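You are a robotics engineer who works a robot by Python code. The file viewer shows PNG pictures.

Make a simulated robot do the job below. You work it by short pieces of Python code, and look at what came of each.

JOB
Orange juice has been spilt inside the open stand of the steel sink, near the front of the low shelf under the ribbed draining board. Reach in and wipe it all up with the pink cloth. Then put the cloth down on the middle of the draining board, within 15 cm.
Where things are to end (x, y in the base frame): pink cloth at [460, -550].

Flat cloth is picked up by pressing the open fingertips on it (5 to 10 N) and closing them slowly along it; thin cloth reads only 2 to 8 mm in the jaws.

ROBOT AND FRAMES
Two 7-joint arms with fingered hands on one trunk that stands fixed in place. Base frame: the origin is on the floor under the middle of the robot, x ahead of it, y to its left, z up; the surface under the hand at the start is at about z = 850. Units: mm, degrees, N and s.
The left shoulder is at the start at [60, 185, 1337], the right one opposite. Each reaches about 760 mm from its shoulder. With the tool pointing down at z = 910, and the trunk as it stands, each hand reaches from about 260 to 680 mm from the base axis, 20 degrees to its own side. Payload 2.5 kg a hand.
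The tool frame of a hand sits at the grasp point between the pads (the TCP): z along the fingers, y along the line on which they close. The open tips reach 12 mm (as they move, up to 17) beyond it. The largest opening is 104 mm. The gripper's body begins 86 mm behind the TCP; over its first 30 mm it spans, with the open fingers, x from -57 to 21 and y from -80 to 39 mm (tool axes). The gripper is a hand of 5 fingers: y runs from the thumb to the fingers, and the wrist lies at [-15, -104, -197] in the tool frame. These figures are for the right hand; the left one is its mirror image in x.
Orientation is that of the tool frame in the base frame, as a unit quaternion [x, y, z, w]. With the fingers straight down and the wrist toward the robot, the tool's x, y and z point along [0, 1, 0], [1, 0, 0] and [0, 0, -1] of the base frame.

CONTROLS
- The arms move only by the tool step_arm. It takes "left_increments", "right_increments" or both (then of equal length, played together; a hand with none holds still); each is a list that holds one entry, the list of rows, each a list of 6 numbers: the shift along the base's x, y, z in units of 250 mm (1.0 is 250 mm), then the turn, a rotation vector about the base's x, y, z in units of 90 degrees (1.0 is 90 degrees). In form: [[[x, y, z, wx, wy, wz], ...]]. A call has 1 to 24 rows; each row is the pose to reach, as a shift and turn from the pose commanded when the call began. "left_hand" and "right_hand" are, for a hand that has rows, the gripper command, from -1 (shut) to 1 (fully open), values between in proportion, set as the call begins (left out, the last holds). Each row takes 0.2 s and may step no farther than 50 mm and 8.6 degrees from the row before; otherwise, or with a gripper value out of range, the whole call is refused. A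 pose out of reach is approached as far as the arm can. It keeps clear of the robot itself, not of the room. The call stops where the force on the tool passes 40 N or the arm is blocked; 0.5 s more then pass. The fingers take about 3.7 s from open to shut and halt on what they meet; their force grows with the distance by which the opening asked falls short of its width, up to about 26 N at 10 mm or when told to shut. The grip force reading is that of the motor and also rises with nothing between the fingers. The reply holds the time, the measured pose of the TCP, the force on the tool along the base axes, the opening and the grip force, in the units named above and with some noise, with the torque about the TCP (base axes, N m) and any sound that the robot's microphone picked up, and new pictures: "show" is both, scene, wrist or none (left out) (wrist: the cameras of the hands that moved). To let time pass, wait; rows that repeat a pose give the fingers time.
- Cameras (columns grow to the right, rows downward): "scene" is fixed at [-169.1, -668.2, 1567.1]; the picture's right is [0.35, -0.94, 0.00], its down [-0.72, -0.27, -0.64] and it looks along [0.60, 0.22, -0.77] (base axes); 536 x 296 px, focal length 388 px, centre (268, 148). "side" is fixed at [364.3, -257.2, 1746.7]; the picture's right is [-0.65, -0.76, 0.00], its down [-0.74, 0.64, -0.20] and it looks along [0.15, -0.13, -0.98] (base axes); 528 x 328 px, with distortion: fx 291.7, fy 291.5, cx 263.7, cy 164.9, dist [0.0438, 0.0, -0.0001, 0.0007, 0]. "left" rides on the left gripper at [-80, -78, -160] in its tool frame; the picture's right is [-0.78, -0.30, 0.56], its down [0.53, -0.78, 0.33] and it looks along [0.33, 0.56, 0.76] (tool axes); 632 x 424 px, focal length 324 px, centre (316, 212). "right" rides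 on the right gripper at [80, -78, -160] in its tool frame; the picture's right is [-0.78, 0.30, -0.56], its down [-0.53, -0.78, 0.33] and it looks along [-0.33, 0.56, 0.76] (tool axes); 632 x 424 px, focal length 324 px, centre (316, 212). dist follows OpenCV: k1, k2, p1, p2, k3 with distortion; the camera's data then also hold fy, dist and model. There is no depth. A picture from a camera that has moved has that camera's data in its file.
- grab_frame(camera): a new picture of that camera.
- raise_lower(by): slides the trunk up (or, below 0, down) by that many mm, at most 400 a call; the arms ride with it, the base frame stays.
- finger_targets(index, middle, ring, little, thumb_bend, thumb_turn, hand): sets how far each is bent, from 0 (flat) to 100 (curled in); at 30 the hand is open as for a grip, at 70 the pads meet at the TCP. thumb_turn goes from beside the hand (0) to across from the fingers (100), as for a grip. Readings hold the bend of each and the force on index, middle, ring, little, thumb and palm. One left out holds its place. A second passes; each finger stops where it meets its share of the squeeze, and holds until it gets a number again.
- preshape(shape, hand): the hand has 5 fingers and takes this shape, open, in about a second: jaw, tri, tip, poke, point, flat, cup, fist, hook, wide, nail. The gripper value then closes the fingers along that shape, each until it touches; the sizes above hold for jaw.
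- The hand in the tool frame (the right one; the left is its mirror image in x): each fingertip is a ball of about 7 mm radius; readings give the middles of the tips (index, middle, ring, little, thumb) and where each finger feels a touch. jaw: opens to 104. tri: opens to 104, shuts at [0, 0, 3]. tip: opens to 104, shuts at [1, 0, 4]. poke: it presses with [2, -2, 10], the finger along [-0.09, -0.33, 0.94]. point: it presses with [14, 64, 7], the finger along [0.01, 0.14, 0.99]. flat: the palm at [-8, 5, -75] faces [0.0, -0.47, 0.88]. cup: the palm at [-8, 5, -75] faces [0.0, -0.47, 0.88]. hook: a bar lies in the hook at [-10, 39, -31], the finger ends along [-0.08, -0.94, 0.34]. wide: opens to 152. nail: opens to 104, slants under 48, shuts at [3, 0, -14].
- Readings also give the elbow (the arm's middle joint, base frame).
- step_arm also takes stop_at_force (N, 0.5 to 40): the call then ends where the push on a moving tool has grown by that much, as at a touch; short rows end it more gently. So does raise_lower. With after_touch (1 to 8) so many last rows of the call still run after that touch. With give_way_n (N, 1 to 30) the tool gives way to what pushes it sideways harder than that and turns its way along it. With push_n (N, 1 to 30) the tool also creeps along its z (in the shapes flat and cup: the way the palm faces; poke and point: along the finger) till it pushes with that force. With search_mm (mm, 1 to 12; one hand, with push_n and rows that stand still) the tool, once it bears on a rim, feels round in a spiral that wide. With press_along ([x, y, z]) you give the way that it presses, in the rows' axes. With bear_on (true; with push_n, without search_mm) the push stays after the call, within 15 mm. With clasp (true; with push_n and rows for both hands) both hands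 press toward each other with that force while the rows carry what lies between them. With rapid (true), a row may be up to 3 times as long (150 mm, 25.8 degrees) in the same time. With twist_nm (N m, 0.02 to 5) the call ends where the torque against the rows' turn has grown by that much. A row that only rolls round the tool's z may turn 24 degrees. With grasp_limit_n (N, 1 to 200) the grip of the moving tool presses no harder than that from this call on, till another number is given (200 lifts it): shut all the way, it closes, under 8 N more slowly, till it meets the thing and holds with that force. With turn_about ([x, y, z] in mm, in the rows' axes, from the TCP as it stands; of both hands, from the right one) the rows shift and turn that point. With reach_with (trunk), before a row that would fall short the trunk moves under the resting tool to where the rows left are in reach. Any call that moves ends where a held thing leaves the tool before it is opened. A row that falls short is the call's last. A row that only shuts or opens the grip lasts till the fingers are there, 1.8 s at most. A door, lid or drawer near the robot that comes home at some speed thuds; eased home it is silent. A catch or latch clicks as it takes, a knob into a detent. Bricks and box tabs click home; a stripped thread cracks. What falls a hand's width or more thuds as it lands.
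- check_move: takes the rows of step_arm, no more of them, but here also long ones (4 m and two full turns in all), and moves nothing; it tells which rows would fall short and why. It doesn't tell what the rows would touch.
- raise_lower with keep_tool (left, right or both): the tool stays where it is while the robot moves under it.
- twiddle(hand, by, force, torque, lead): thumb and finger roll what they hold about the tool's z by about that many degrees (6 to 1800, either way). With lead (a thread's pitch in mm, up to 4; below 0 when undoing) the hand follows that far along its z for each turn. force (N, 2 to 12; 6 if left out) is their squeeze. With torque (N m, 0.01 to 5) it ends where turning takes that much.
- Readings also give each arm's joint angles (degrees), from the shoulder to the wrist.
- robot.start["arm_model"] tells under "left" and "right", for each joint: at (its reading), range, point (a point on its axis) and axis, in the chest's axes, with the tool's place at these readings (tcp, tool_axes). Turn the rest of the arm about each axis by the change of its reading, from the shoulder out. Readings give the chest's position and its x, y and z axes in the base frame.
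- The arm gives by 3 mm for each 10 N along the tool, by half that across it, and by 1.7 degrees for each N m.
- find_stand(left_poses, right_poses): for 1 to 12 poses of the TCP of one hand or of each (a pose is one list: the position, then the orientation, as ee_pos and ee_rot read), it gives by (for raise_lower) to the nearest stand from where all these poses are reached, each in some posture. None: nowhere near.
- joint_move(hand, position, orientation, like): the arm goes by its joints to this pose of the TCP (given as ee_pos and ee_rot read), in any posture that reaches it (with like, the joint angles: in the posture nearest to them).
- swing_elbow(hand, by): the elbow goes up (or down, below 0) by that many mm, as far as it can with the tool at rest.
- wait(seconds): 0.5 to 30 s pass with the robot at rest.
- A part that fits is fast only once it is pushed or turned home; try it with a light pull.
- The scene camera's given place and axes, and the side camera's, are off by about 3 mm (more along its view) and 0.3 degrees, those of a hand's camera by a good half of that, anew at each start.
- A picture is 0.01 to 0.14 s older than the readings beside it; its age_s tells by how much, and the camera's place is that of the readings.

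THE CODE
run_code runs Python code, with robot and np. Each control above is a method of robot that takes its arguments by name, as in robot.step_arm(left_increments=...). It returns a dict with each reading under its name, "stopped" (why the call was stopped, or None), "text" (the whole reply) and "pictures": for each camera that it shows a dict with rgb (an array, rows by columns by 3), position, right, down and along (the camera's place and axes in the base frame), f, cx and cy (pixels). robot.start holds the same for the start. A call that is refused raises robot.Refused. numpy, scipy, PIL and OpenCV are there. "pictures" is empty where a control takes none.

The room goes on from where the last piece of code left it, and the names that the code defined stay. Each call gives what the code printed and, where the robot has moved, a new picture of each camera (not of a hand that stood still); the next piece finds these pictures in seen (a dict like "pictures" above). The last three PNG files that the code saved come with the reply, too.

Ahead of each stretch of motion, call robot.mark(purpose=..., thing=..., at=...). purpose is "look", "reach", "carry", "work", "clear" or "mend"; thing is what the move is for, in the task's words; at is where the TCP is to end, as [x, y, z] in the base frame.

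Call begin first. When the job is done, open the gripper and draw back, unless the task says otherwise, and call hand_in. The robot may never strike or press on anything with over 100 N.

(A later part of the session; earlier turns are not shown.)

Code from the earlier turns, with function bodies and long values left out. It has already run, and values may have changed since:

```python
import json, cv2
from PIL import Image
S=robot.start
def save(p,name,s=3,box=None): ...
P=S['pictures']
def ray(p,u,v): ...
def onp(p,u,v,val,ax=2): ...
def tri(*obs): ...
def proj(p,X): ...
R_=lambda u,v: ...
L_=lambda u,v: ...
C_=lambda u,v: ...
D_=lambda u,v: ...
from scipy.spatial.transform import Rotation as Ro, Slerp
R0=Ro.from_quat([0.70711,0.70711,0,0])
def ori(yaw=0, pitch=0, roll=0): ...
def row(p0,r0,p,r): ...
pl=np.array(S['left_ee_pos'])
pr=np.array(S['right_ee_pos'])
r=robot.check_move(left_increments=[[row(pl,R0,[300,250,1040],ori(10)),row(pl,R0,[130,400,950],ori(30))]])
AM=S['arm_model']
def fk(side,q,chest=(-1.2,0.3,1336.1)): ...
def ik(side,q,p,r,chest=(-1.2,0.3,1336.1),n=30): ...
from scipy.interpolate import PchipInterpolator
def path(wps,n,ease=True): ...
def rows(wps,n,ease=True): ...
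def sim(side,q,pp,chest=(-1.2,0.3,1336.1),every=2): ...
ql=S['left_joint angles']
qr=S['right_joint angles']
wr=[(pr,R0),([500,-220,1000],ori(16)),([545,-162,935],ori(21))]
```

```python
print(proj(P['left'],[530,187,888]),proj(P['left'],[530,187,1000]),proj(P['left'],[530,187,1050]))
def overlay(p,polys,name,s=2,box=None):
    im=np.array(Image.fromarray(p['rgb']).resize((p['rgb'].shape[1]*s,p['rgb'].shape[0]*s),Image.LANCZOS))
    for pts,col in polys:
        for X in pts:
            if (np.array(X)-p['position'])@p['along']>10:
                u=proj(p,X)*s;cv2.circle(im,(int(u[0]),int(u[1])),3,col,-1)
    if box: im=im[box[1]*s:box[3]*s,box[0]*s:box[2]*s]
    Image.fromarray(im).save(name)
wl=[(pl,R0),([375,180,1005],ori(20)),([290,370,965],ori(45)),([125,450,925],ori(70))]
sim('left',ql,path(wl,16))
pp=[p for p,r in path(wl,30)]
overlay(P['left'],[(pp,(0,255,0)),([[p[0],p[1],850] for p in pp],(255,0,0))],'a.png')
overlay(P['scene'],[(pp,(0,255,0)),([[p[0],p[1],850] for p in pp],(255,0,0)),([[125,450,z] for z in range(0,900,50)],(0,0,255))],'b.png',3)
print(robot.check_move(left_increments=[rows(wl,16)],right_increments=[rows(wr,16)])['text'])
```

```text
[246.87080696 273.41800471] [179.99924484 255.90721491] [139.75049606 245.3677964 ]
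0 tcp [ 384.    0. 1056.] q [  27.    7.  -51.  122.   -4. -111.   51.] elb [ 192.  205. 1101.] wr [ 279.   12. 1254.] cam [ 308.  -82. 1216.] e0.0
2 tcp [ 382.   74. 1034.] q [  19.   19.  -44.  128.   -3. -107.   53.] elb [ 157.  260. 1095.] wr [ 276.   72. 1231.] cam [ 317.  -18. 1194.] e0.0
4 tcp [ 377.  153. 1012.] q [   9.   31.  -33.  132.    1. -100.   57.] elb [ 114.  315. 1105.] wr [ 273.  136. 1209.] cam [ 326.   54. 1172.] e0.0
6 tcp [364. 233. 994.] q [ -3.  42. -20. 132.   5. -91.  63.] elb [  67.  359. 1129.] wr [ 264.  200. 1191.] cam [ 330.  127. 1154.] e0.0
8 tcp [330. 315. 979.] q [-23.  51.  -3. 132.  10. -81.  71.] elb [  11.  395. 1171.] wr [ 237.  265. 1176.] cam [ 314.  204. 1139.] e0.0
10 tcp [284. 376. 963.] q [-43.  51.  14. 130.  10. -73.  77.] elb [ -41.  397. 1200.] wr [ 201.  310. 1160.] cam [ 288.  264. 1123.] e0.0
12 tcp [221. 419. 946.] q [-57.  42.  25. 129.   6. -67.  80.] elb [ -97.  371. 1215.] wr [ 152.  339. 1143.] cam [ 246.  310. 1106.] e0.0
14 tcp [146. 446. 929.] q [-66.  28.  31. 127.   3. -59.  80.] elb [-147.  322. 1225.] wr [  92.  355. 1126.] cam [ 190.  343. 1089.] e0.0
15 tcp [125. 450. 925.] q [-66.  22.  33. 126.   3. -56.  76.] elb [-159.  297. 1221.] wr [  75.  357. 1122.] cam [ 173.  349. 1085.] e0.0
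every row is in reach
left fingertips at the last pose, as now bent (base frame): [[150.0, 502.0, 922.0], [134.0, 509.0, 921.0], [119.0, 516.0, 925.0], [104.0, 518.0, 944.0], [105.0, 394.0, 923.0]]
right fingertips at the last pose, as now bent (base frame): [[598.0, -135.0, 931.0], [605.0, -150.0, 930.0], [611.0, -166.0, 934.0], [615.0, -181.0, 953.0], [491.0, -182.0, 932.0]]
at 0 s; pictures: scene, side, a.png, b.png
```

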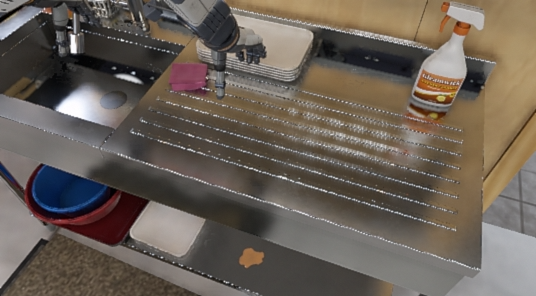

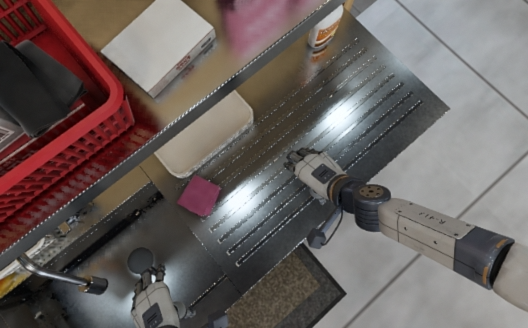

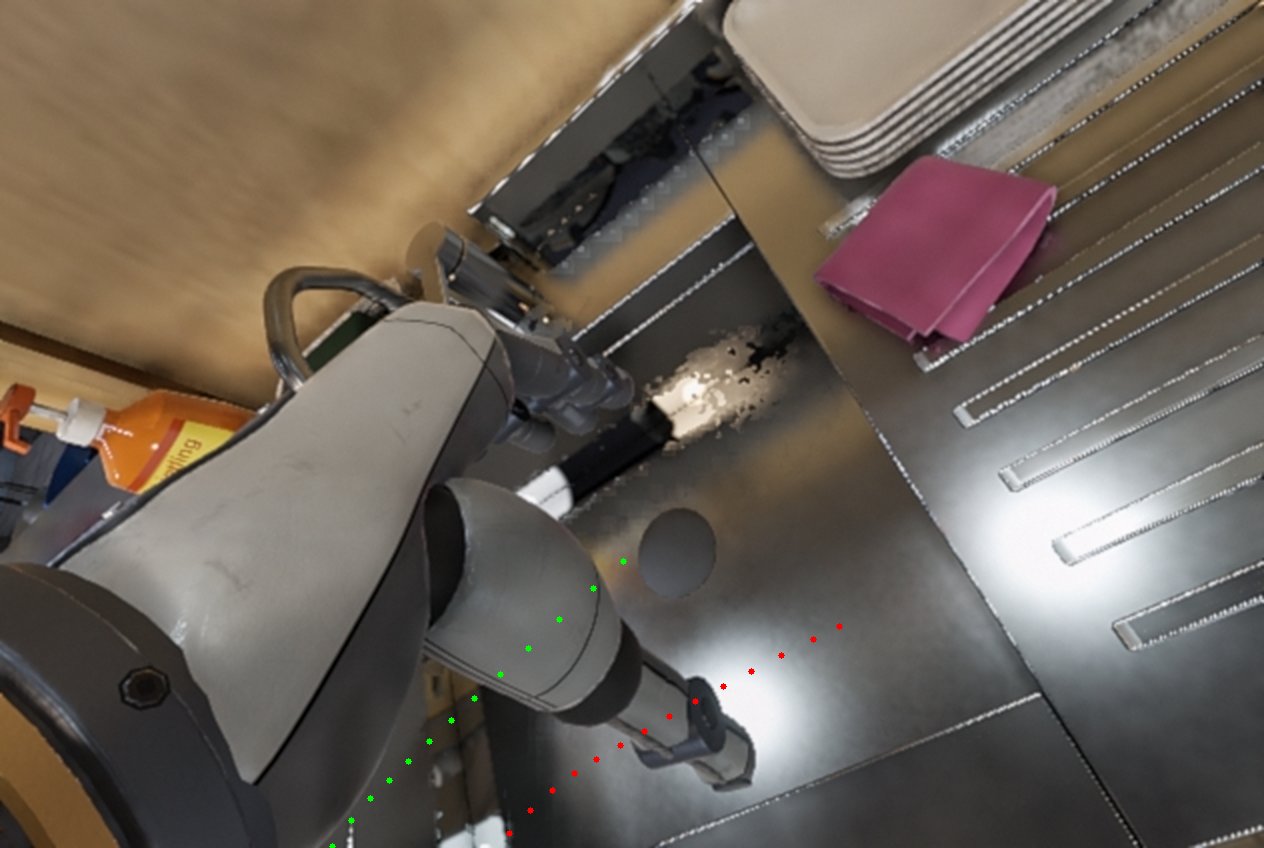

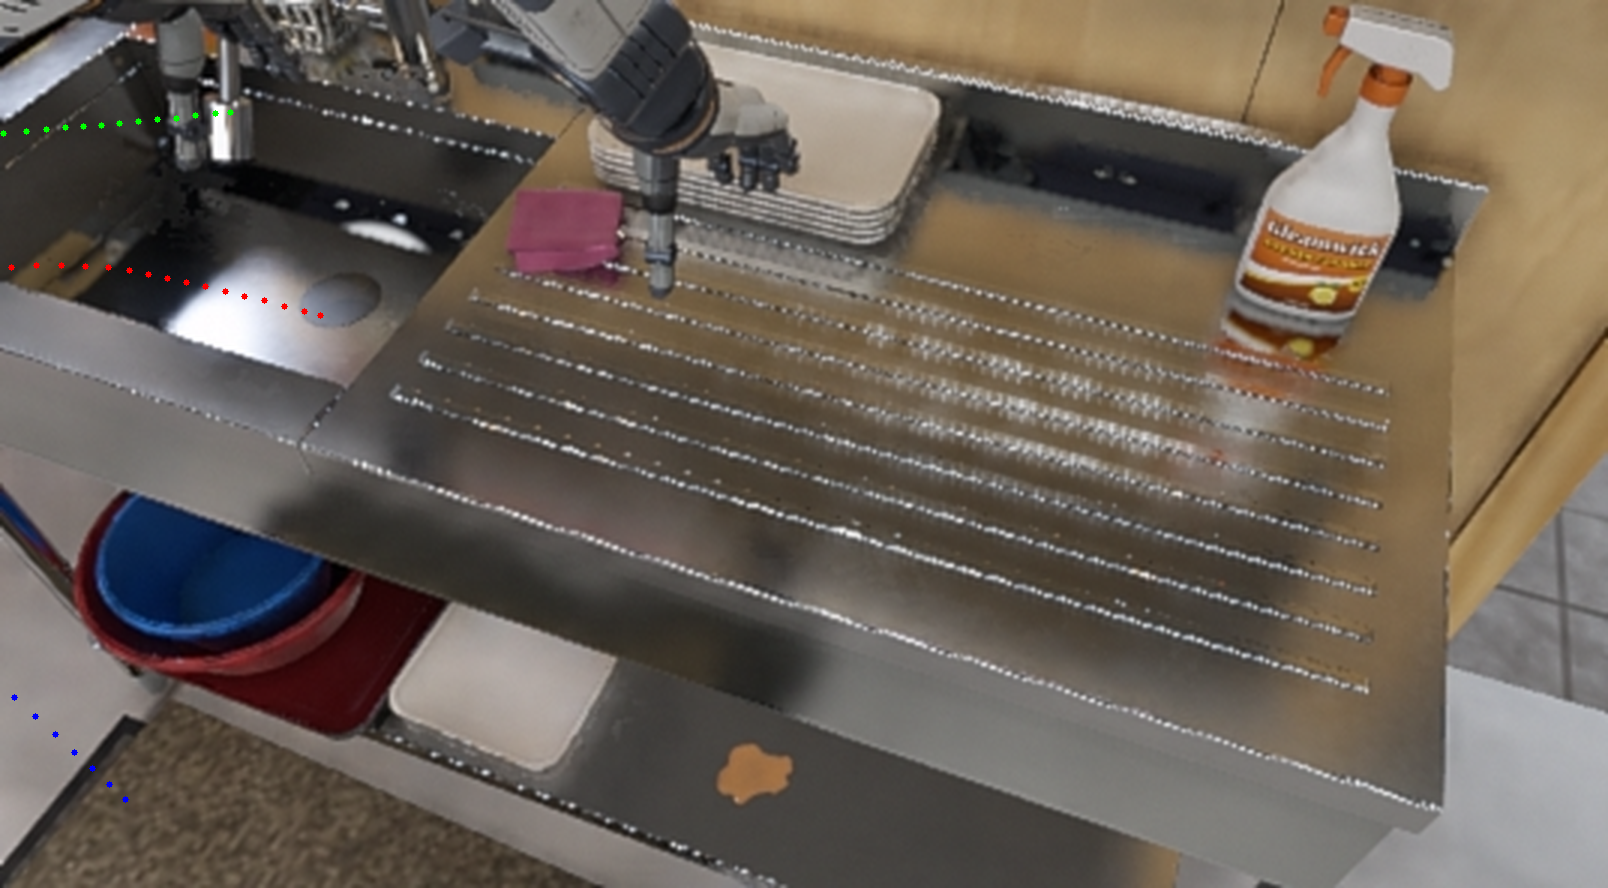

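```python
def brief(r,sides=('right',)):
    print('stopped:',r['stopped'],'t',r.get('clock'),'chest',r.get('chest position'))
    for s in sides:
        print({k[len(s)+1:]:v for k,v in r.items() if k.startswith(s+'_')})
    ex={k:v for k,v in r.items() if not k.startswith(('left_','right_')) and k not in('text','pictures','stopped','clock','chest position','chest axes')}
    print(ex)
wl=[(pl,R0),([372,180,1008],ori(20)),([285,370,970],ori(45)),([110,460,935],ori(75))]
wr=[(pr,R0),([500,-220,1000],ori(16)),([548,-160,925],ori(21))]
c=robot.check_move(left_increments=[rows(wl,18)],right_increments=[rows(wr,18)]);print(c['text'])
if 'every row is in reach' in c['text']:
    robot.mark(purpose='reach',thing='pink cloth',at=[548,-160,925])
    r=robot.step_arm(left_increments=[rows(wl,18)],right_increments=[rows(wr,18)],right_hand=0.12,show='both');brief(r,('right','left'))
```

```text
every row is in reach
left fingertips at the last pose, as now bent (base frame): [[130.0, 514.0, 932.0], [114.0, 520.0, 931.0], [98.0, 525.0, 935.0], [83.0, 526.0, 954.0], [94.0, 403.0, 933.0]]
right fingertips at the last pose, as now bent (base frame): [[601.0, -133.0, 921.0], [608.0, -148.0, 920.0], [614.0, -164.0, 924.0], [618.0, -179.0, 943.0], [494.0, -180.0, 922.0]]
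stopped: None t 5.2 chest [-1.2, 0.3, 1336.2]
{'ee_pos': [549.1, -159.0, 925.9], 'ee_rot': [0.566, 0.825, 0.001, -0.001], 'contact_force': [-1.0, -0.2, 0.2], 'moment': [-0.01, 0.01, 0.01], 'finger_gap': 58.2, 'grasp_force': 0.0, 'shape': 'jaw', 'bend': [48.0, 48.0, 47.0, 48.0, 47.0, 100.0], 'finger forces': [0.0, 0.1, 0.1, 0.0, 0.1, 0.0], 'fingertips': [[6.2, 36.7, 4.2], [-10.9, 36.1, 4.1], [-27.0, 37.4, -0.2], [-42.3, 38.2, -12.2], [1.0, -37.2, 2.9]], 'joint angles': [36.2, 28.9, -41.9, 72.0, 41.1, -50.3, 3.8], 'elbow': [215.1, -304.5, 1150.0]}
{'ee_pos': [109.9, 460.2, 936.5], 'ee_rot': [0.131, 0.991, 0.0, -0.003], 'contact_force': [-0.2, 0.1, 0.5], 'moment': [0.01, 0.01, -0.03], 'finger_gap': 103.4, 'grasp_force': 0.0, 'shape': 'jaw', 'bend': [30.0, 30.0, 30.0, 30.0, 30.0, 97.0], 'finger forces': [0.1, 0.0, 0.0, 0.1, 0.1, 0.0], 'fingertips': [[-5.9, 57.8, 2.7], [10.9, 58.5, 3.9], [28.6, 59.5, 0.0], [42.6, 58.0, -18.8], [-0.3, -58.9, 3.0]], 'joint angles': [-57.9, 9.3, 42.0, 127.5, 7.6, -60.6, 60.0], 'elbow': [-154.9, 242.2, 1183.2]}
{"left joints allow a turn about the tool's z of": [250.0, -240.0], "right joints allow a turn about the tool's z of": [100.0, -50.0], 'trunk travel left (down, up)': [-732.0, 208.0]}
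at 5 s; pictures: scene, right, left, side
```

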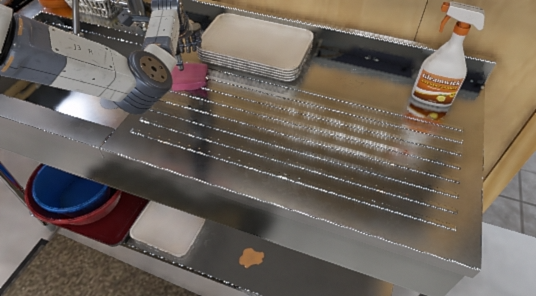

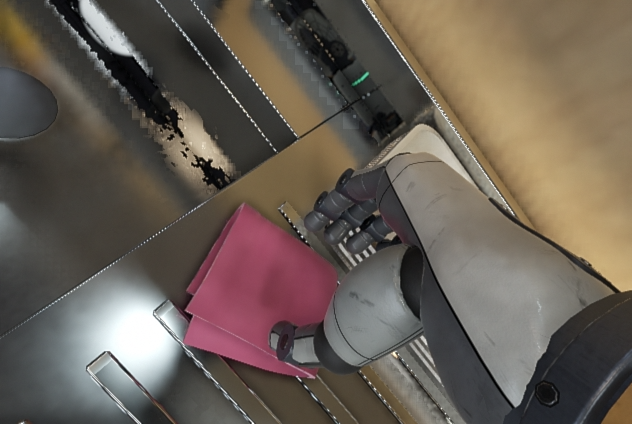

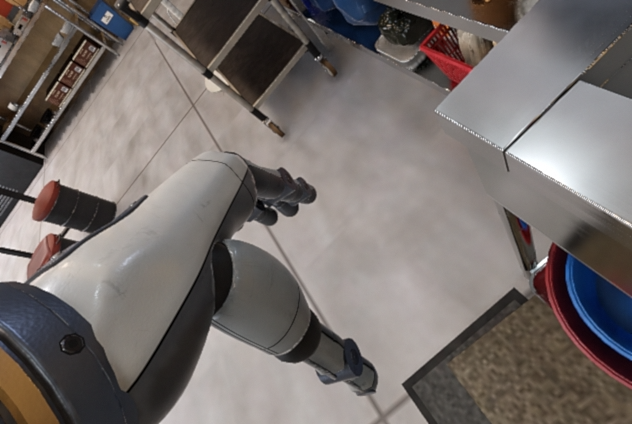

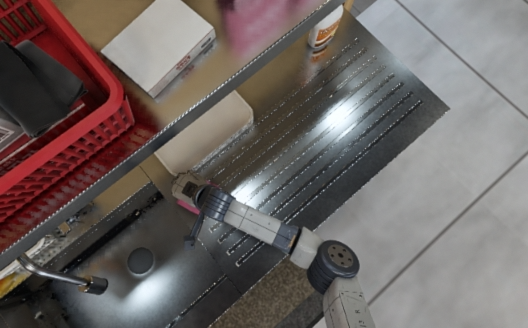

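```python
P1=dict(seen)
def tips(r,p=None,R=None):
    p=np.array(r['right_ee_pos']) if p is None else np.array(p);R=Ro.from_quat(r['right_ee_rot']) if R is None else R
    return p+R.apply(r['right_fingertips'])
overlay(P1['right'],[(tips(r,[551,-160,873]),(0,255,0)),([[577,-102,870],[498.6,-133,869],[531,-228,871],[606,-195,869],[489,-148,854]],(255,255,0))],'a.png',5,(150,170,400,400))
save(P1['left'],'b.png',5,(430,150,632,424))
print(tips(r,[551,-160,873]))
```

```text
[[ 583.00689722 -140.99495766  868.83624018]
 [ 588.60170802 -157.16515775  868.8884038 ]
 [ 595.61144835 -171.730211    873.14431314]
 [ 601.87074875 -185.75023752  885.10215638]
 [ 515.93154669 -172.44780481  870.08354018]]
at 5 s; pictures: a.png, b.png
```

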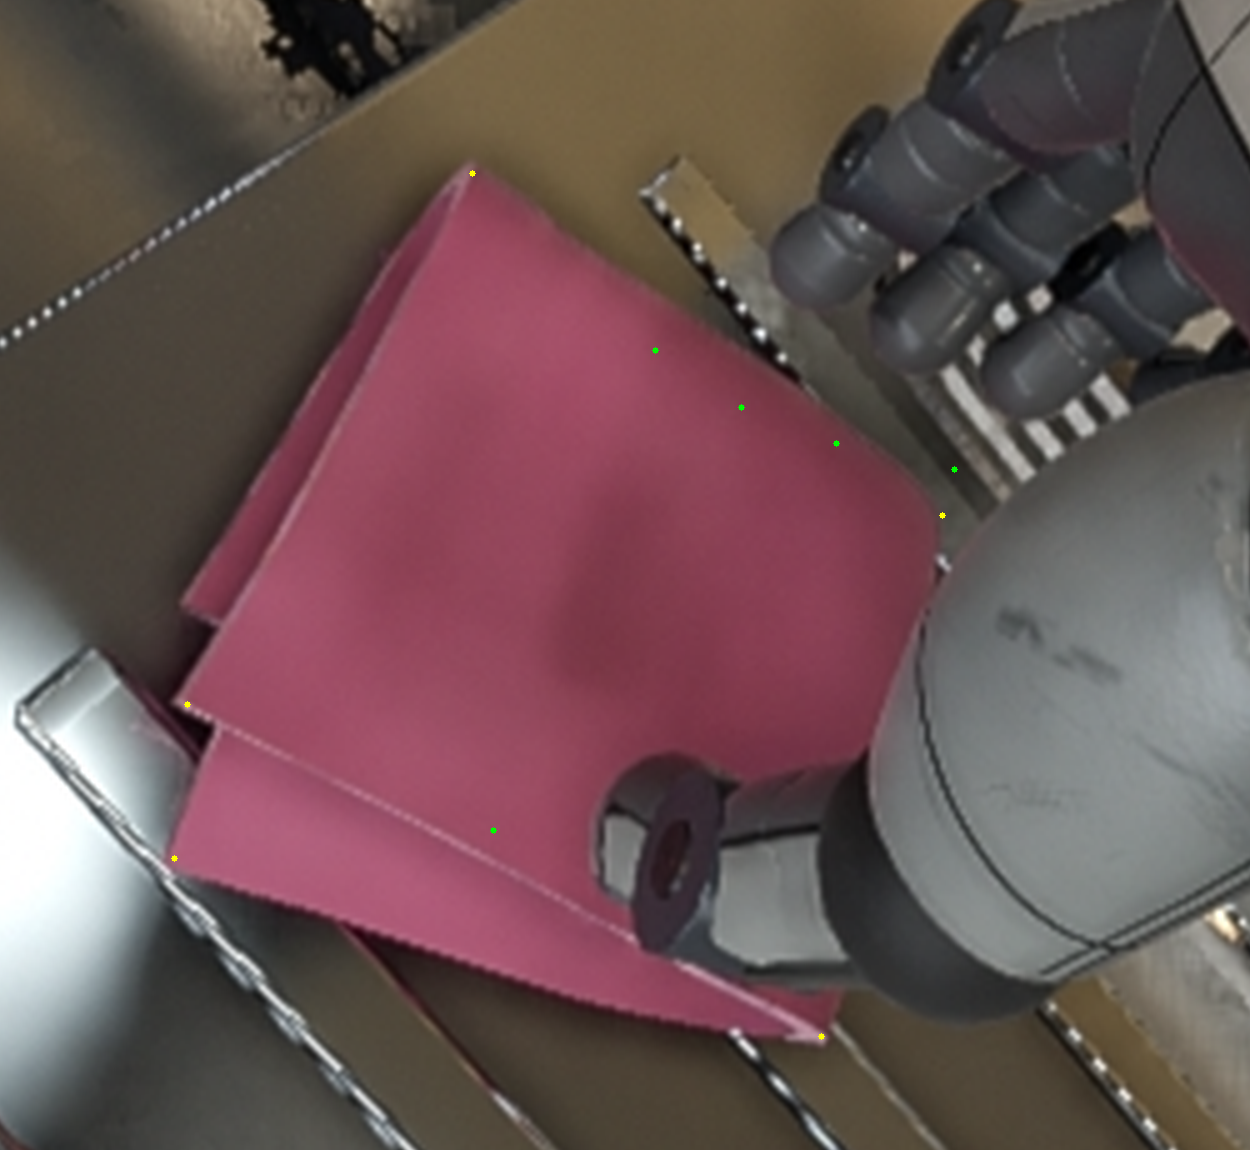

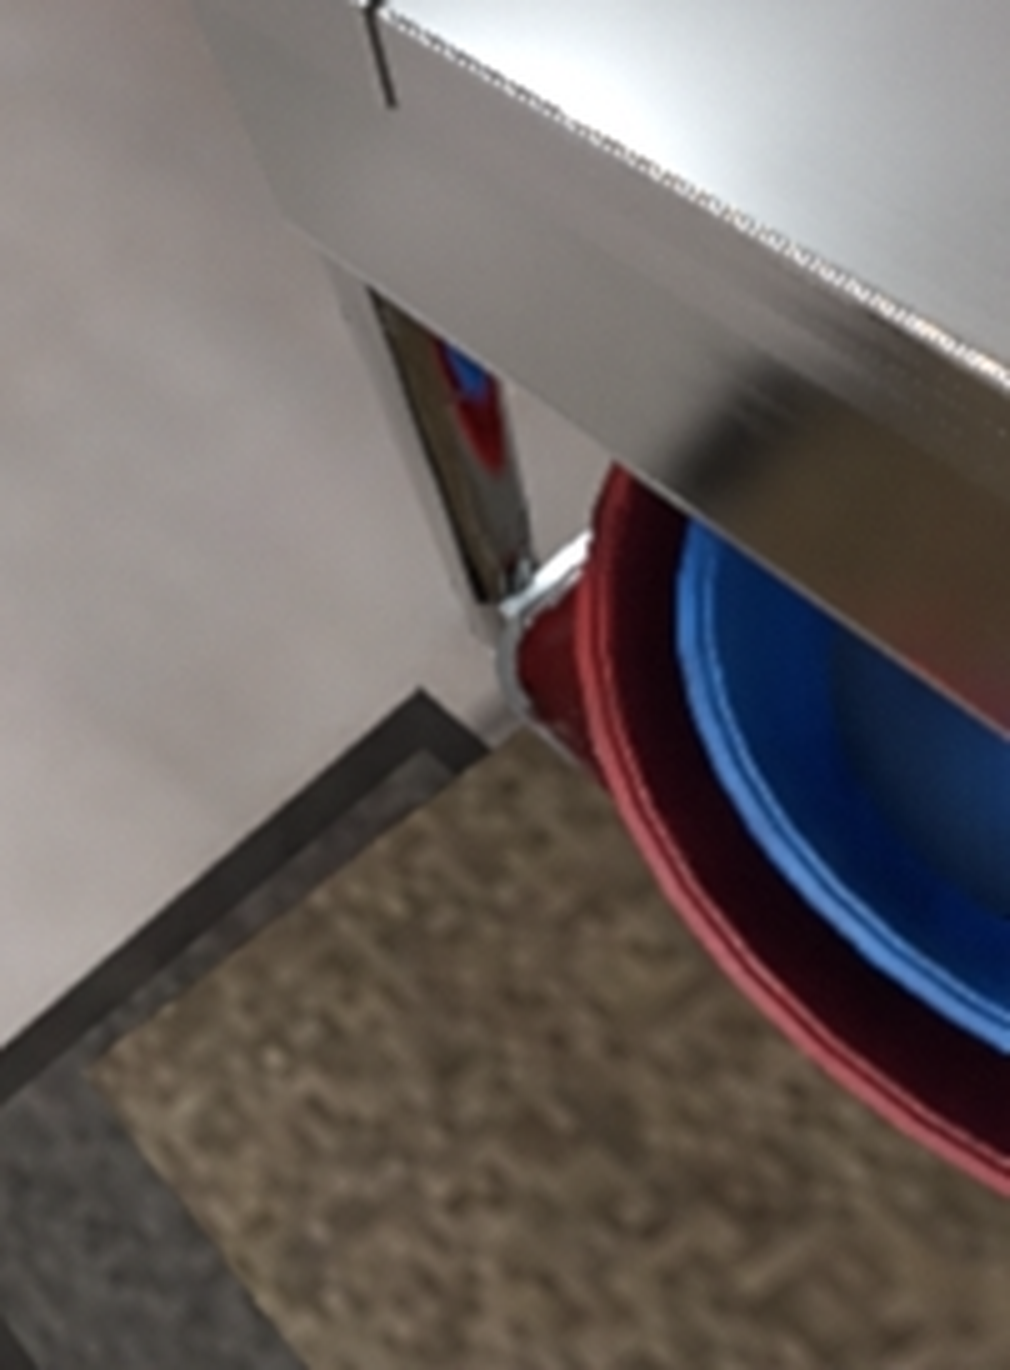

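```python
R1=lambda u,v:(P1['right'],150+u/5,170+v/5)
L1=lambda u,v:(P1['left'],430+u/5,150+v/5)
print('2nd layer',tri(R1(183,605),L_(450,720)))
print('top',tri(R1(175,700),L_(497,703),R_(152,468)),'low',tri(R1(168,868),L_(615,725),R_(210,615)),'far',tri(R1(472,162),L_(165,530),R_(305,112)),'nr',tri(R1(825,1040),L_(885,265),R_(812,700)))
def tri_xz(*obs):
    A=[];b=[]
    for p,u,v in obs:
        o,d=ray(p,u,v);n=np.array([d[2],-d[0]]);n/=np.linalg.norm(n);A.append(n);b.append(n@o[[0,2]])
    return np.linalg.lstsq(np.array(A),np.array(b),rcond=None)[0]
print('apron low edge x,z',tri_xz(L1(620,462),L1(1005,738),C_(615,657),C_(130,492)))
print('red tray front x,z',tri_xz(L1(560,752),(P['scene'],480/5,140+510/5)))
print('basin rim',[onp(*L1(*uv),z).round() for z in (300,400) for uv in [(580,650),(690,920),(1005,1190)]])
```

```text
2nd layer (array([ 509.8, -124.8,  854.2]), [0.7, 0.7])
top (array([ 498.5, -132.4,  868.3]), [0.8, 1.1, 0.6]) low (array([ 488.2, -148.1,  854.8]), [0.5, 1.4, 0.9]) far (array([ 578. , -101.2,  869.4]), [0.9, 0.8, 0.6]) nr (array([ 530.5, -227.9,  872. ]), [0.3, 0.7, 0.7])
apron low edge x,z [255.37714261 660.59824292]
red tray front x,z [230.17287866 223.98684283]
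basin rim [array([260., 462., 300.]), array([209., 374., 300.]), array([210., 268., 300.]), array([249., 450., 400.]), array([204., 373., 400.]), array([204., 280., 400.])]
at 5 s; pictures: none, as the robot has not moved
```

```python
cur=[np.array([548,-160,925.]),ori(21)]
def mv(wps,n,ease=True,**kw):
    global r
    w=[(cur[0],cur[1])]+list(wps)
    r=robot.step_arm(right_increments=[rows(w,n,ease)],**kw)
    cur[0]=np.array(w[-1][0],float);cur[1]=w[-1][1]
    if r['stopped'] or 'push_n' in kw: cur[0]=np.array(r['right_ee_pos'])
    brief(r);return r
robot.mark(purpose='reach',thing='pink cloth',at=[554,-159,868])
mv([([553,-159.5,888],ori(21))],3,right_hand=-0.07)
mv([([553,-159.5,858],ori(21))],12,ease=False,stop_at_force=5,show='both')
```

```text
stopped: None t 6.3 chest [-1.2, 0.3, 1336.2]
{'ee_pos': [554.1, -158.3, 888.7], 'ee_rot': [0.566, 0.825, 0.0, -0.002], 'contact_force': [0.9, -0.4, 0.3], 'moment': [0.01, 0.0, 0.05], 'finger_gap': 47.3, 'grasp_force': 0.1, 'shape': 'jaw', 'bend': [52.0, 52.0, 51.0, 52.0, 51.0, 100.0], 'finger forces': [0.0, 0.1, 0.0, 0.0, 0.0, 0.1], 'fingertips': [[5.9, 30.4, 3.6], [-11.0, 30.6, 3.8], [-26.9, 32.6, 0.2], [-41.9, 32.8, -12.4], [0.6, -30.9, 3.1]], 'joint angles': [36.4, 24.9, -42.8, 61.5, 42.3, -43.3, -1.3], 'elbow': [218.5, -285.3, 1144.8]}
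{"right joints allow a turn about the tool's z of": [90.0, -40.0], 'trunk travel left (down, up)': [-732.0, 208.0]}
stopped: stopped in row 9 (right hand): the force on the tool changed by as much as was asked; the commanded pose now lies on the row's line, as far along as the tool got t 8.6 chest [-1.7, 0.4, 1336.2]
{'ee_pos': [555.5, -157.9, 872.8], 'ee_rot': [0.566, 0.825, 0.001, 0.0], 'contact_force': [0.2, -0.4, 3.4], 'moment': [-0.02, -0.06, 0.03], 'finger_gap': 46.7, 'grasp_force': 0.0, 'shape': 'jaw', 'bend': [51.0, 52.0, 51.0, 52.0, 52.0, 100.0], 'finger forces': [0.0, 0.0, 0.1, 0.1, 0.0, 0.0], 'fingertips': [[6.2, 31.1, 4.1], [-11.0, 30.6, 3.8], [-26.9, 32.6, 0.2], [-41.9, 32.8, -12.4], [0.5, -31.4, 3.2]], 'joint angles': [36.4, 23.1, -43.1, 57.2, 42.9, -40.3, -3.4], 'elbow': [221.5, -275.9, 1137.9]}
{"right joints allow a turn about the tool's z of": [80.0, -30.0], 'trunk travel left (down, up)': [-732.0, 208.0], 'stopped in row 9 (right hand)': "the force on the tool changed by as much as was asked; the commanded pose now lies on the row's line, as far along as the tool got"}
at 9 s; pictures: scene, right, side
```

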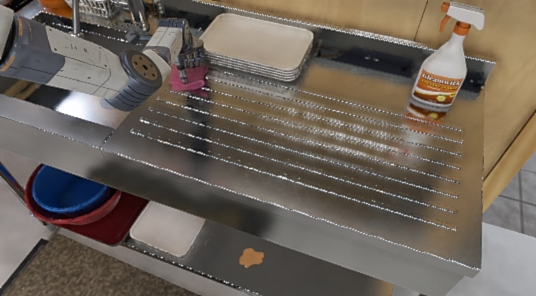

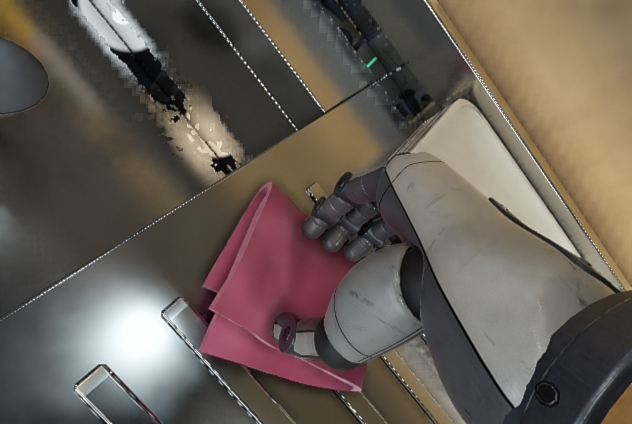

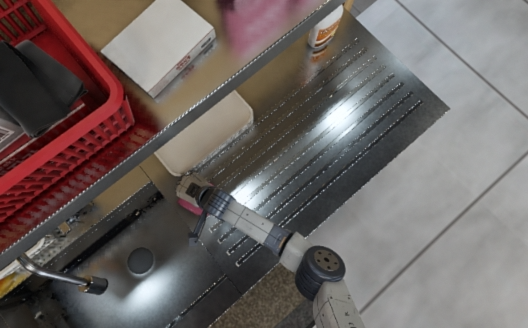

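```python
Z=[0.]*6
r=robot.step_arm(right_increments=[[Z]*2],push_n=8);brief(r)
r=robot.step_arm(right_increments=[[Z]*9],push_n=8,right_hand=-1,show='both');brief(r)
save(r['pictures']['right'],'a.png',4,(150,150,420,424))
```

```text
stopped: None t 9.2 chest [0.4, -0.1, 1337.2]
{'ee_pos': [554.7, -158.2, 872.0], 'ee_rot': [0.566, 0.824, 0.003, 0.001], 'contact_force': [-0.6, -0.1, 4.7], 'mean force': [-0.27, -0.71, 4.07], 'moment': [0.01, -0.09, -0.01], 'finger_gap': 48.5, 'grasp_force': 0.1, 'shape': 'jaw', 'bend': [51.0, 51.0, 51.0, 52.0, 52.0, 100.0], 'finger forces': [0.0, 0.1, 0.1, 0.1, 0.1, 0.0], 'fingertips': [[6.2, 31.1, 4.1], [-11.0, 30.6, 3.8], [-26.9, 32.6, 0.2], [-41.9, 32.8, -12.4], [0.5, -31.4, 3.2]], 'joint angles': [36.3, 23.1, -43.1, 57.0, 43.0, -39.9, -3.6], 'elbow': [223.4, -278.2, 1139.9]}
{"right joints allow a turn about the tool's z of": [80.0, -30.0], 'trunk travel left (down, up)': [-732.0, 208.0]}
stopped: None t 13.4 chest [0.3, -0.2, 1337.1]
{'ee_pos': [556.7, -156.9, 871.9], 'ee_rot': [0.565, 0.825, 0.004, 0.002], 'contact_force': [1.2, -0.9, 8.9], 'mean force': [0.36, -0.19, 8.63], 'moment': [-0.03, -0.03, 0.03], 'finger_gap': 0.0, 'grasp_force': 26.1, 'shape': 'jaw', 'bend': [68.0, 69.0, 71.0, 72.0, 65.0, 100.0], 'finger forces': [0.0, 0.0, 0.1, 0.0, 0.1, 0.0], 'fingertips': [[6.1, 8.2, 4.7], [-6.4, 6.1, 5.2], [-28.1, 2.1, 1.3], [-41.7, 1.8, -12.2], [2.5, -17.1, 3.5]], 'joint angles': [36.4, 22.9, -43.0, 56.9, 42.9, -39.8, -3.7], 'elbow': [223.4, -278.2, 1139.9]}
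{"right joints allow a turn about the tool's z of": [80.0, -30.0], 'trunk travel left (down, up)': [-732.0, 208.0]}
at 14 s; pictures: scene, right, side, a.png
```

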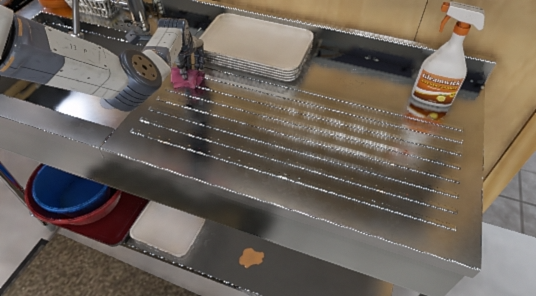

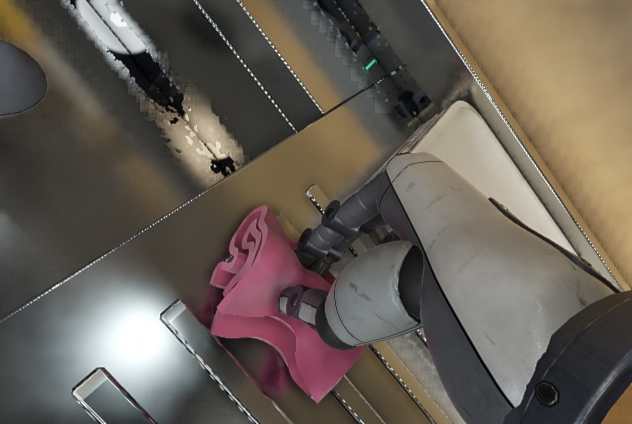

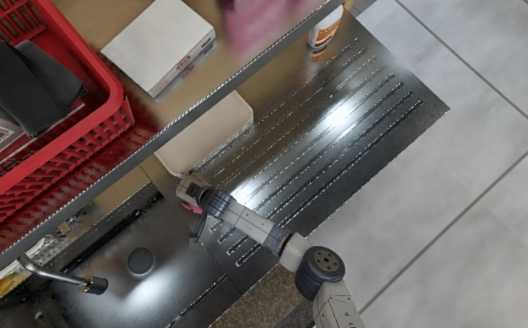

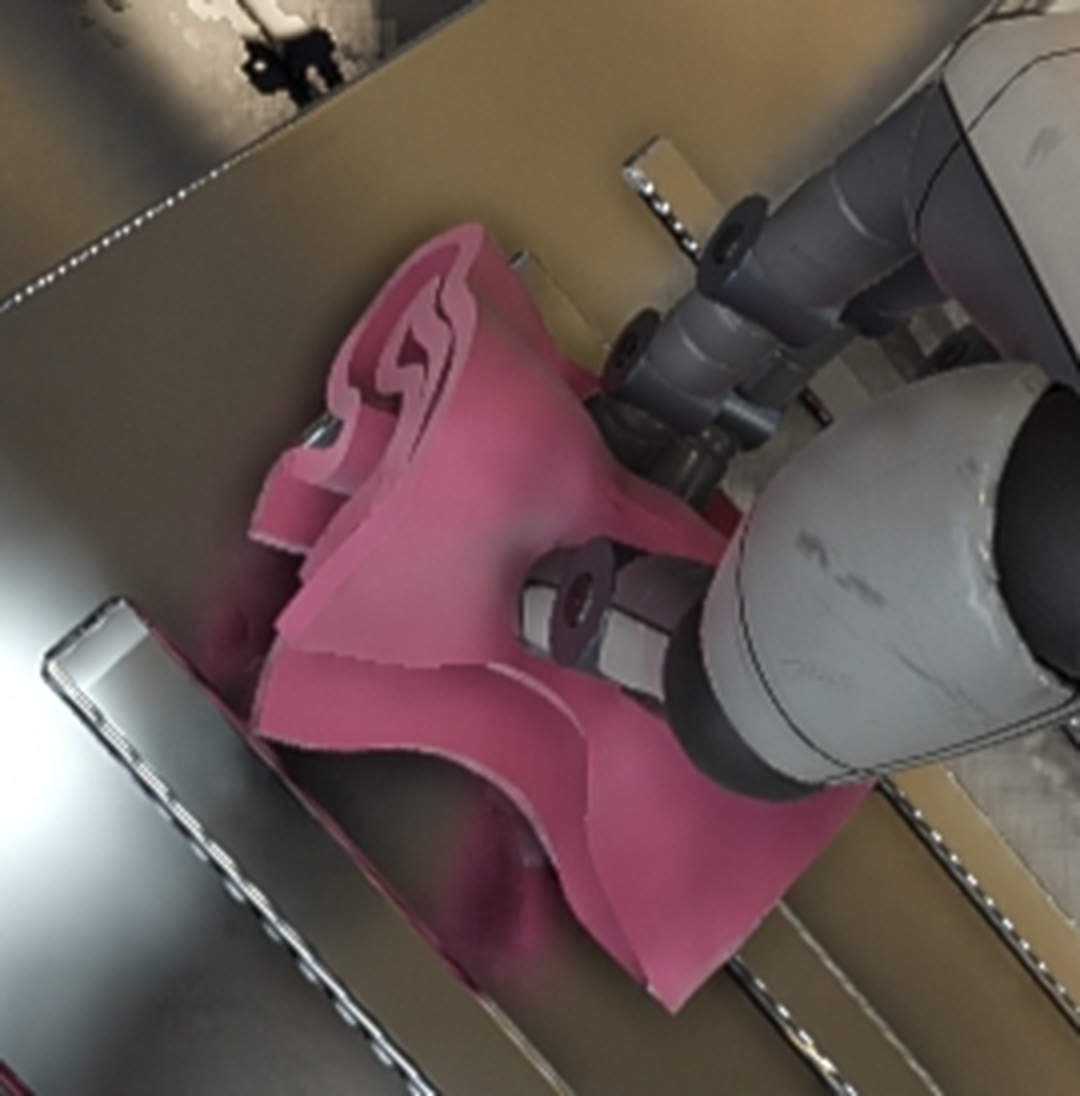

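```python
cur[0]=np.array(r['right_ee_pos'])
def handcam(p,R):
    return dict(position=np.array(p)+R.apply([80,-78,-160]),right=R.apply([-.776,.296,-.557]),down=R.apply([-.534,-.777,.332]),along=R.apply([-.334,.555,.761]),f=324.1,cx=316,cy=212)
for yw in (-30,-45,-60): print(yw,[proj(handcam([140,-490,z],ori(yw)),[385,-400,200]).round() for z in (545,305)])
w=[(cur[0],cur[1]),([548,-162,915],ori(20)),([480,-250,955],ori(5)),([370,-380,960],ori(-15))]
w2=w+[([260,-460,955],ori(-32)),([140,-490,945],ori(-48))]
c=robot.check_move(right_increments=[rows(w2,22)]);print(c['text'])
if 'every row is in reach' in c['text']:
    robot.mark(purpose='carry',thing='pink cloth',at=[140,-490,945])
    mv(w[1:],10,show='both')
    save(r['pictures']['right'],'a.png',4,(150,150,420,424));save(r['pictures']['scene'],'b.png',6,(120,30,300,180))
```

```text
-30 [array([112., 153.]), array([132.,  30.])]
-45 [array([ 58., 166.]), array([43., 31.])]
-60 [array([  1., 194.]), array([-67.,  55.])]
every row is in reach
right fingertips at the last pose, as now bent (base frame): [[148.0, -492.0, 935.0], [137.0, -500.0, 935.0], [118.0, -511.0, 939.0], [108.0, -521.0, 952.0], [128.0, -477.0, 936.0]]
stopped: None t 16.1 chest [0.1, -0.4, 1338.2]
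{'ee_pos': [366.9, -379.3, 955.1], 'ee_rot': [0.792, 0.611, 0.001, 0.002], 'contact_force': [0.3, -0.1, -0.5], 'moment': [0.01, -0.02, 0.03], 'finger_gap': 0.0, 'grasp_force': 26.1, 'shape': 'jaw', 'bend': [69.0, 68.0, 71.0, 72.0, 65.0, 100.0], 'finger forces': [0.0, 0.0, 0.0, 0.0, 0.1, 0.0], 'fingertips': [[6.5, 5.8, 5.1], [-5.7, 7.3, 5.2], [-28.2, 1.6, 1.4], [-41.7, 1.8, -12.2], [-2.8, -17.0, 4.1]], 'joint angles': [-30.9, 72.2, 0.8, 112.3, 29.4, -42.5, 56.7], 'elbow': [35.5, -439.2, 1255.2]}
{"right joints allow a turn about the tool's z of": [80.0, -20.0], 'trunk travel left (down, up)': [-732.0, 208.0]}
at 16 s; pictures: scene, right, side, a.png, b.png
```

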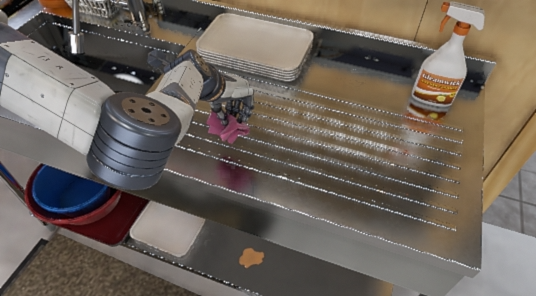

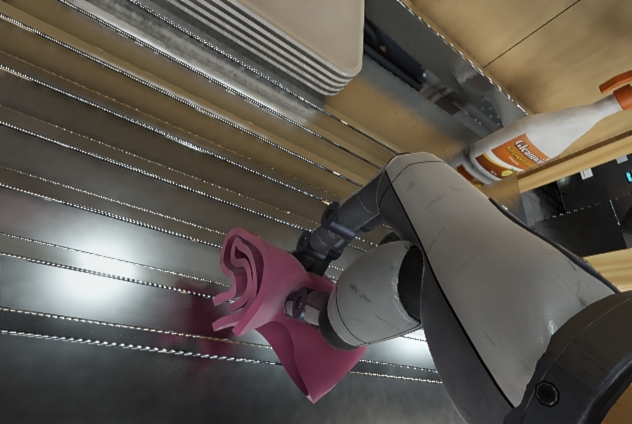

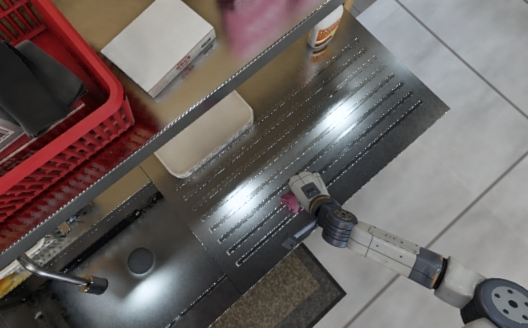

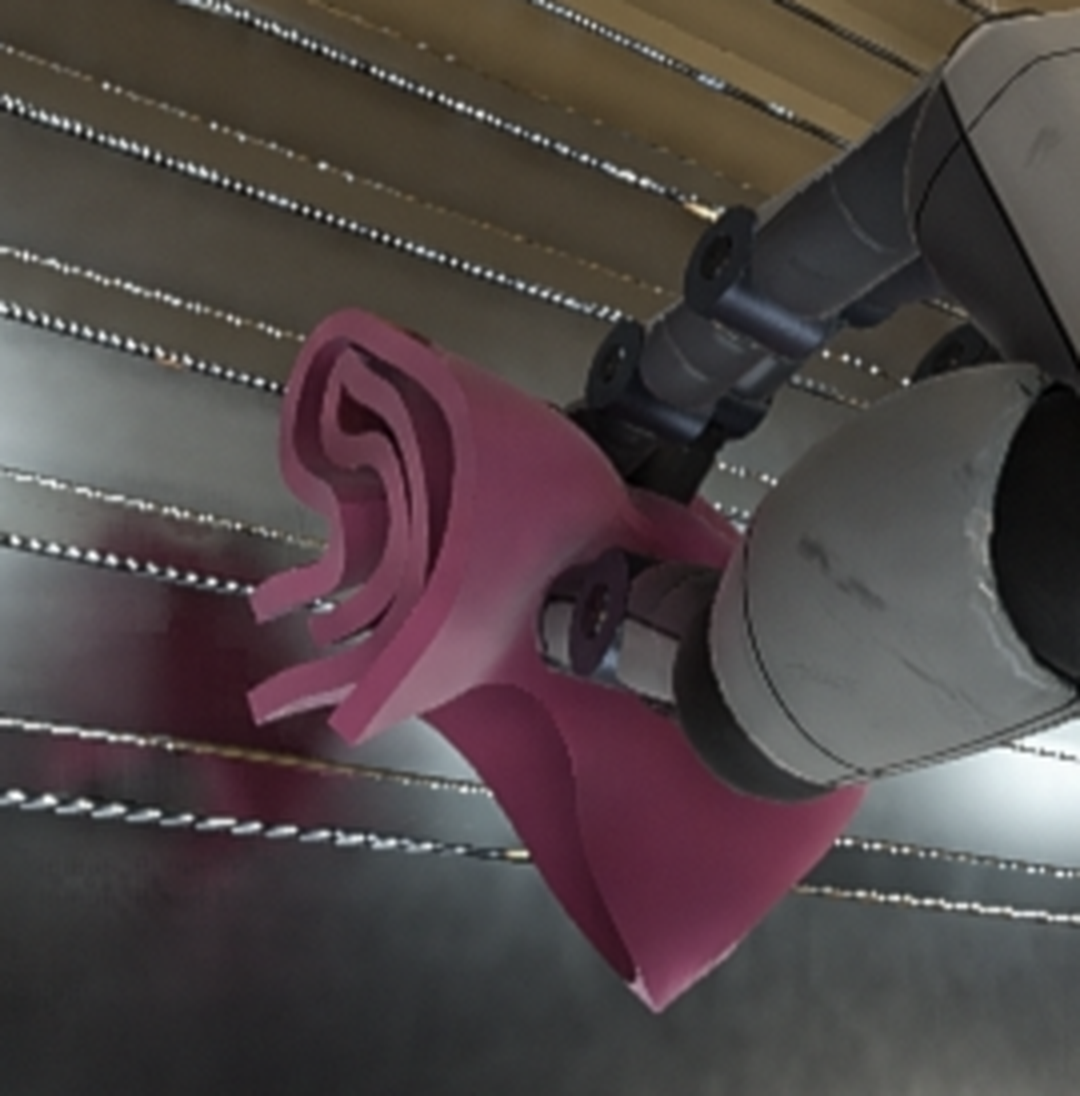

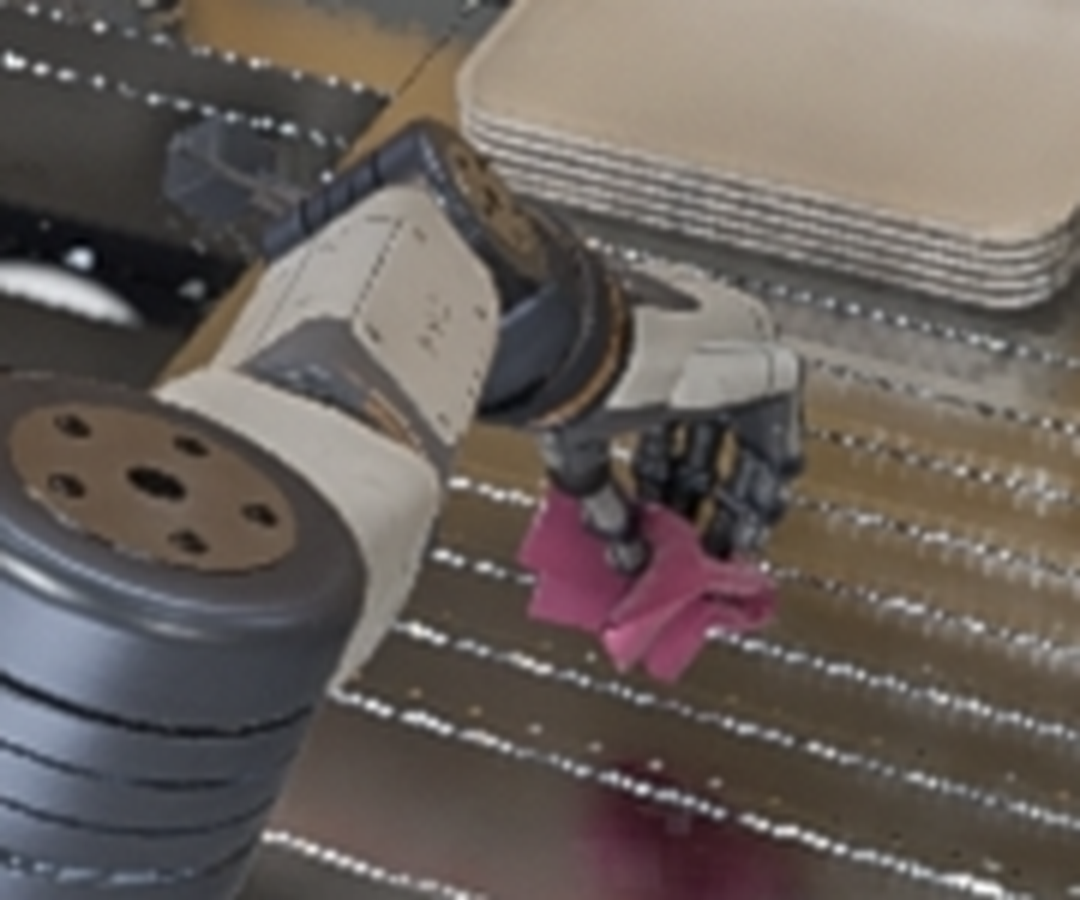

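```python
cur[0]=np.array(r['right_ee_pos'])
w=[(cur[0],cur[1]),([255,-455,952],ori(-30)),([140,-485,945],ori(-42))]
c=robot.check_move(right_increments=[rows(w,8)]);print(c['text'])
if 'every row is in reach' in c['text']:
    mv(w[1:],8,show='both');brief(r,('left',));print(r['pictures']['right']['position'])
```

```text
every row is in reach
right fingertips at the last pose, as now bent (base frame): [[149.0, -485.0, 940.0], [142.0, -496.0, 939.0], [123.0, -508.0, 944.0], [114.0, -519.0, 957.0], [126.0, -478.0, 941.0]]
stopped: None t 18.4 chest [0.1, -0.5, 1337.7]
{'ee_pos': [140.8, -485.2, 945.9], 'ee_rot': [0.914, 0.406, -0.001, 0.001], 'contact_force': [1.5, -0.4, 0.1], 'moment': [0.02, 0.0, 0.04], 'finger_gap': 0.0, 'grasp_force': 26.0, 'shape': 'jaw', 'bend': [70.0, 68.0, 71.0, 72.0, 65.0, 100.0], 'finger forces': [0.1, 0.1, 0.0, 0.1, 0.0, 0.0], 'fingertips': [[7.2, 3.4, 3.7], [-5.0, 7.1, 5.9], [-28.2, 1.9, 1.7], [-41.7, 1.8, -12.2], [-5.9, -17.1, 3.1]], 'joint angles': [-56.1, 13.7, 52.9, 117.3, 43.0, -47.3, 8.7], 'elbow': [-147.6, -263.4, 1180.6]}
{"right joints allow a turn about the tool's z of": [250.0, -200.0], 'trunk travel left (down, up)': [-732.0, 208.0]}
stopped: None t 18.4 chest [0.1, -0.5, 1337.7]
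{'ee_pos': [110.3, 460.6, 935.9], 'ee_rot': [0.131, 0.991, 0.0, -0.003], 'contact_force': [-0.6, 1.3, 0.3], 'moment': [-0.02, -0.02, 0.02], 'finger_gap': 103.4, 'grasp_force': 0.1, 'shape': 'jaw', 'bend': [30.0, 30.0, 30.0, 30.0, 30.0, 97.0], 'finger forces': [0.0, 0.0, 0.1, 0.0, 0.1, 0.1], 'fingertips': [[-5.9, 57.8, 2.7], [10.9, 58.5, 3.9], [28.6, 59.5, 0.0], [42.6, 58.0, -18.8], [-0.3, -58.9, 3.0]], 'joint angles': [-57.7, 9.4, 42.0, 127.4, 7.5, -60.6, 60.0], 'elbow': [-154.1, 241.5, 1182.7]}
{"right joints allow a turn about the tool's z of": [250.0, -200.0], 'trunk travel left (down, up)': [-732.0, 208.0]}
[ 136.  -373.6 1105.5]
at 18 s; pictures: scene, right, side
```

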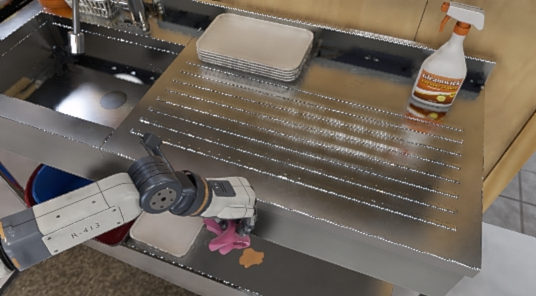

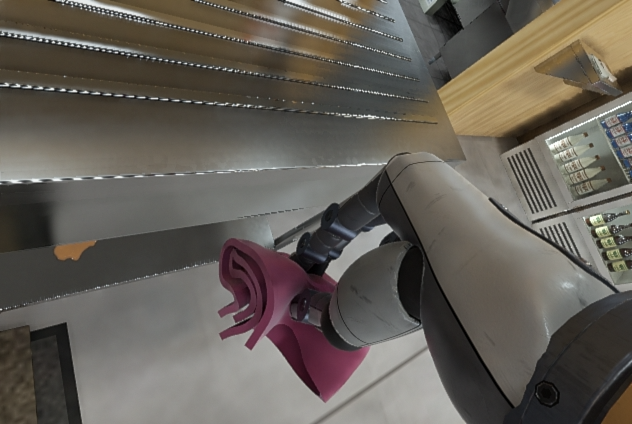

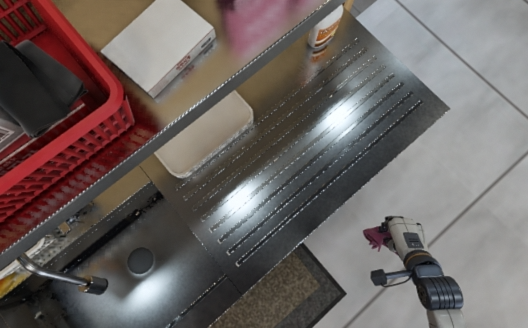

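```python
P2=dict(seen)
save(P2['right'],'a.png',4,(150,150,420,424));save(P2['scene'],'b.png',8,(170,170,300,296))
print('shelf front',tri_xz((P2['right'],2,308),(P2['right'],200,265),C_(375,735),C_(780,885)))
print('apron',tri_xz((P2['right'],2,254),(P2['right'],200,223),C_(615,657),C_(130,492)))
print('top edge',tri_xz((P2['right'],2,182),(P2['right'],350,165),C_(303,445),C_(850,622)))
```

```text
shelf front [268.28974107 193.16915018]
apron [258.72750321 653.48670711]
top edge [248.01023563 856.0859426 ]
at 18 s; pictures: a.png, b.png
```

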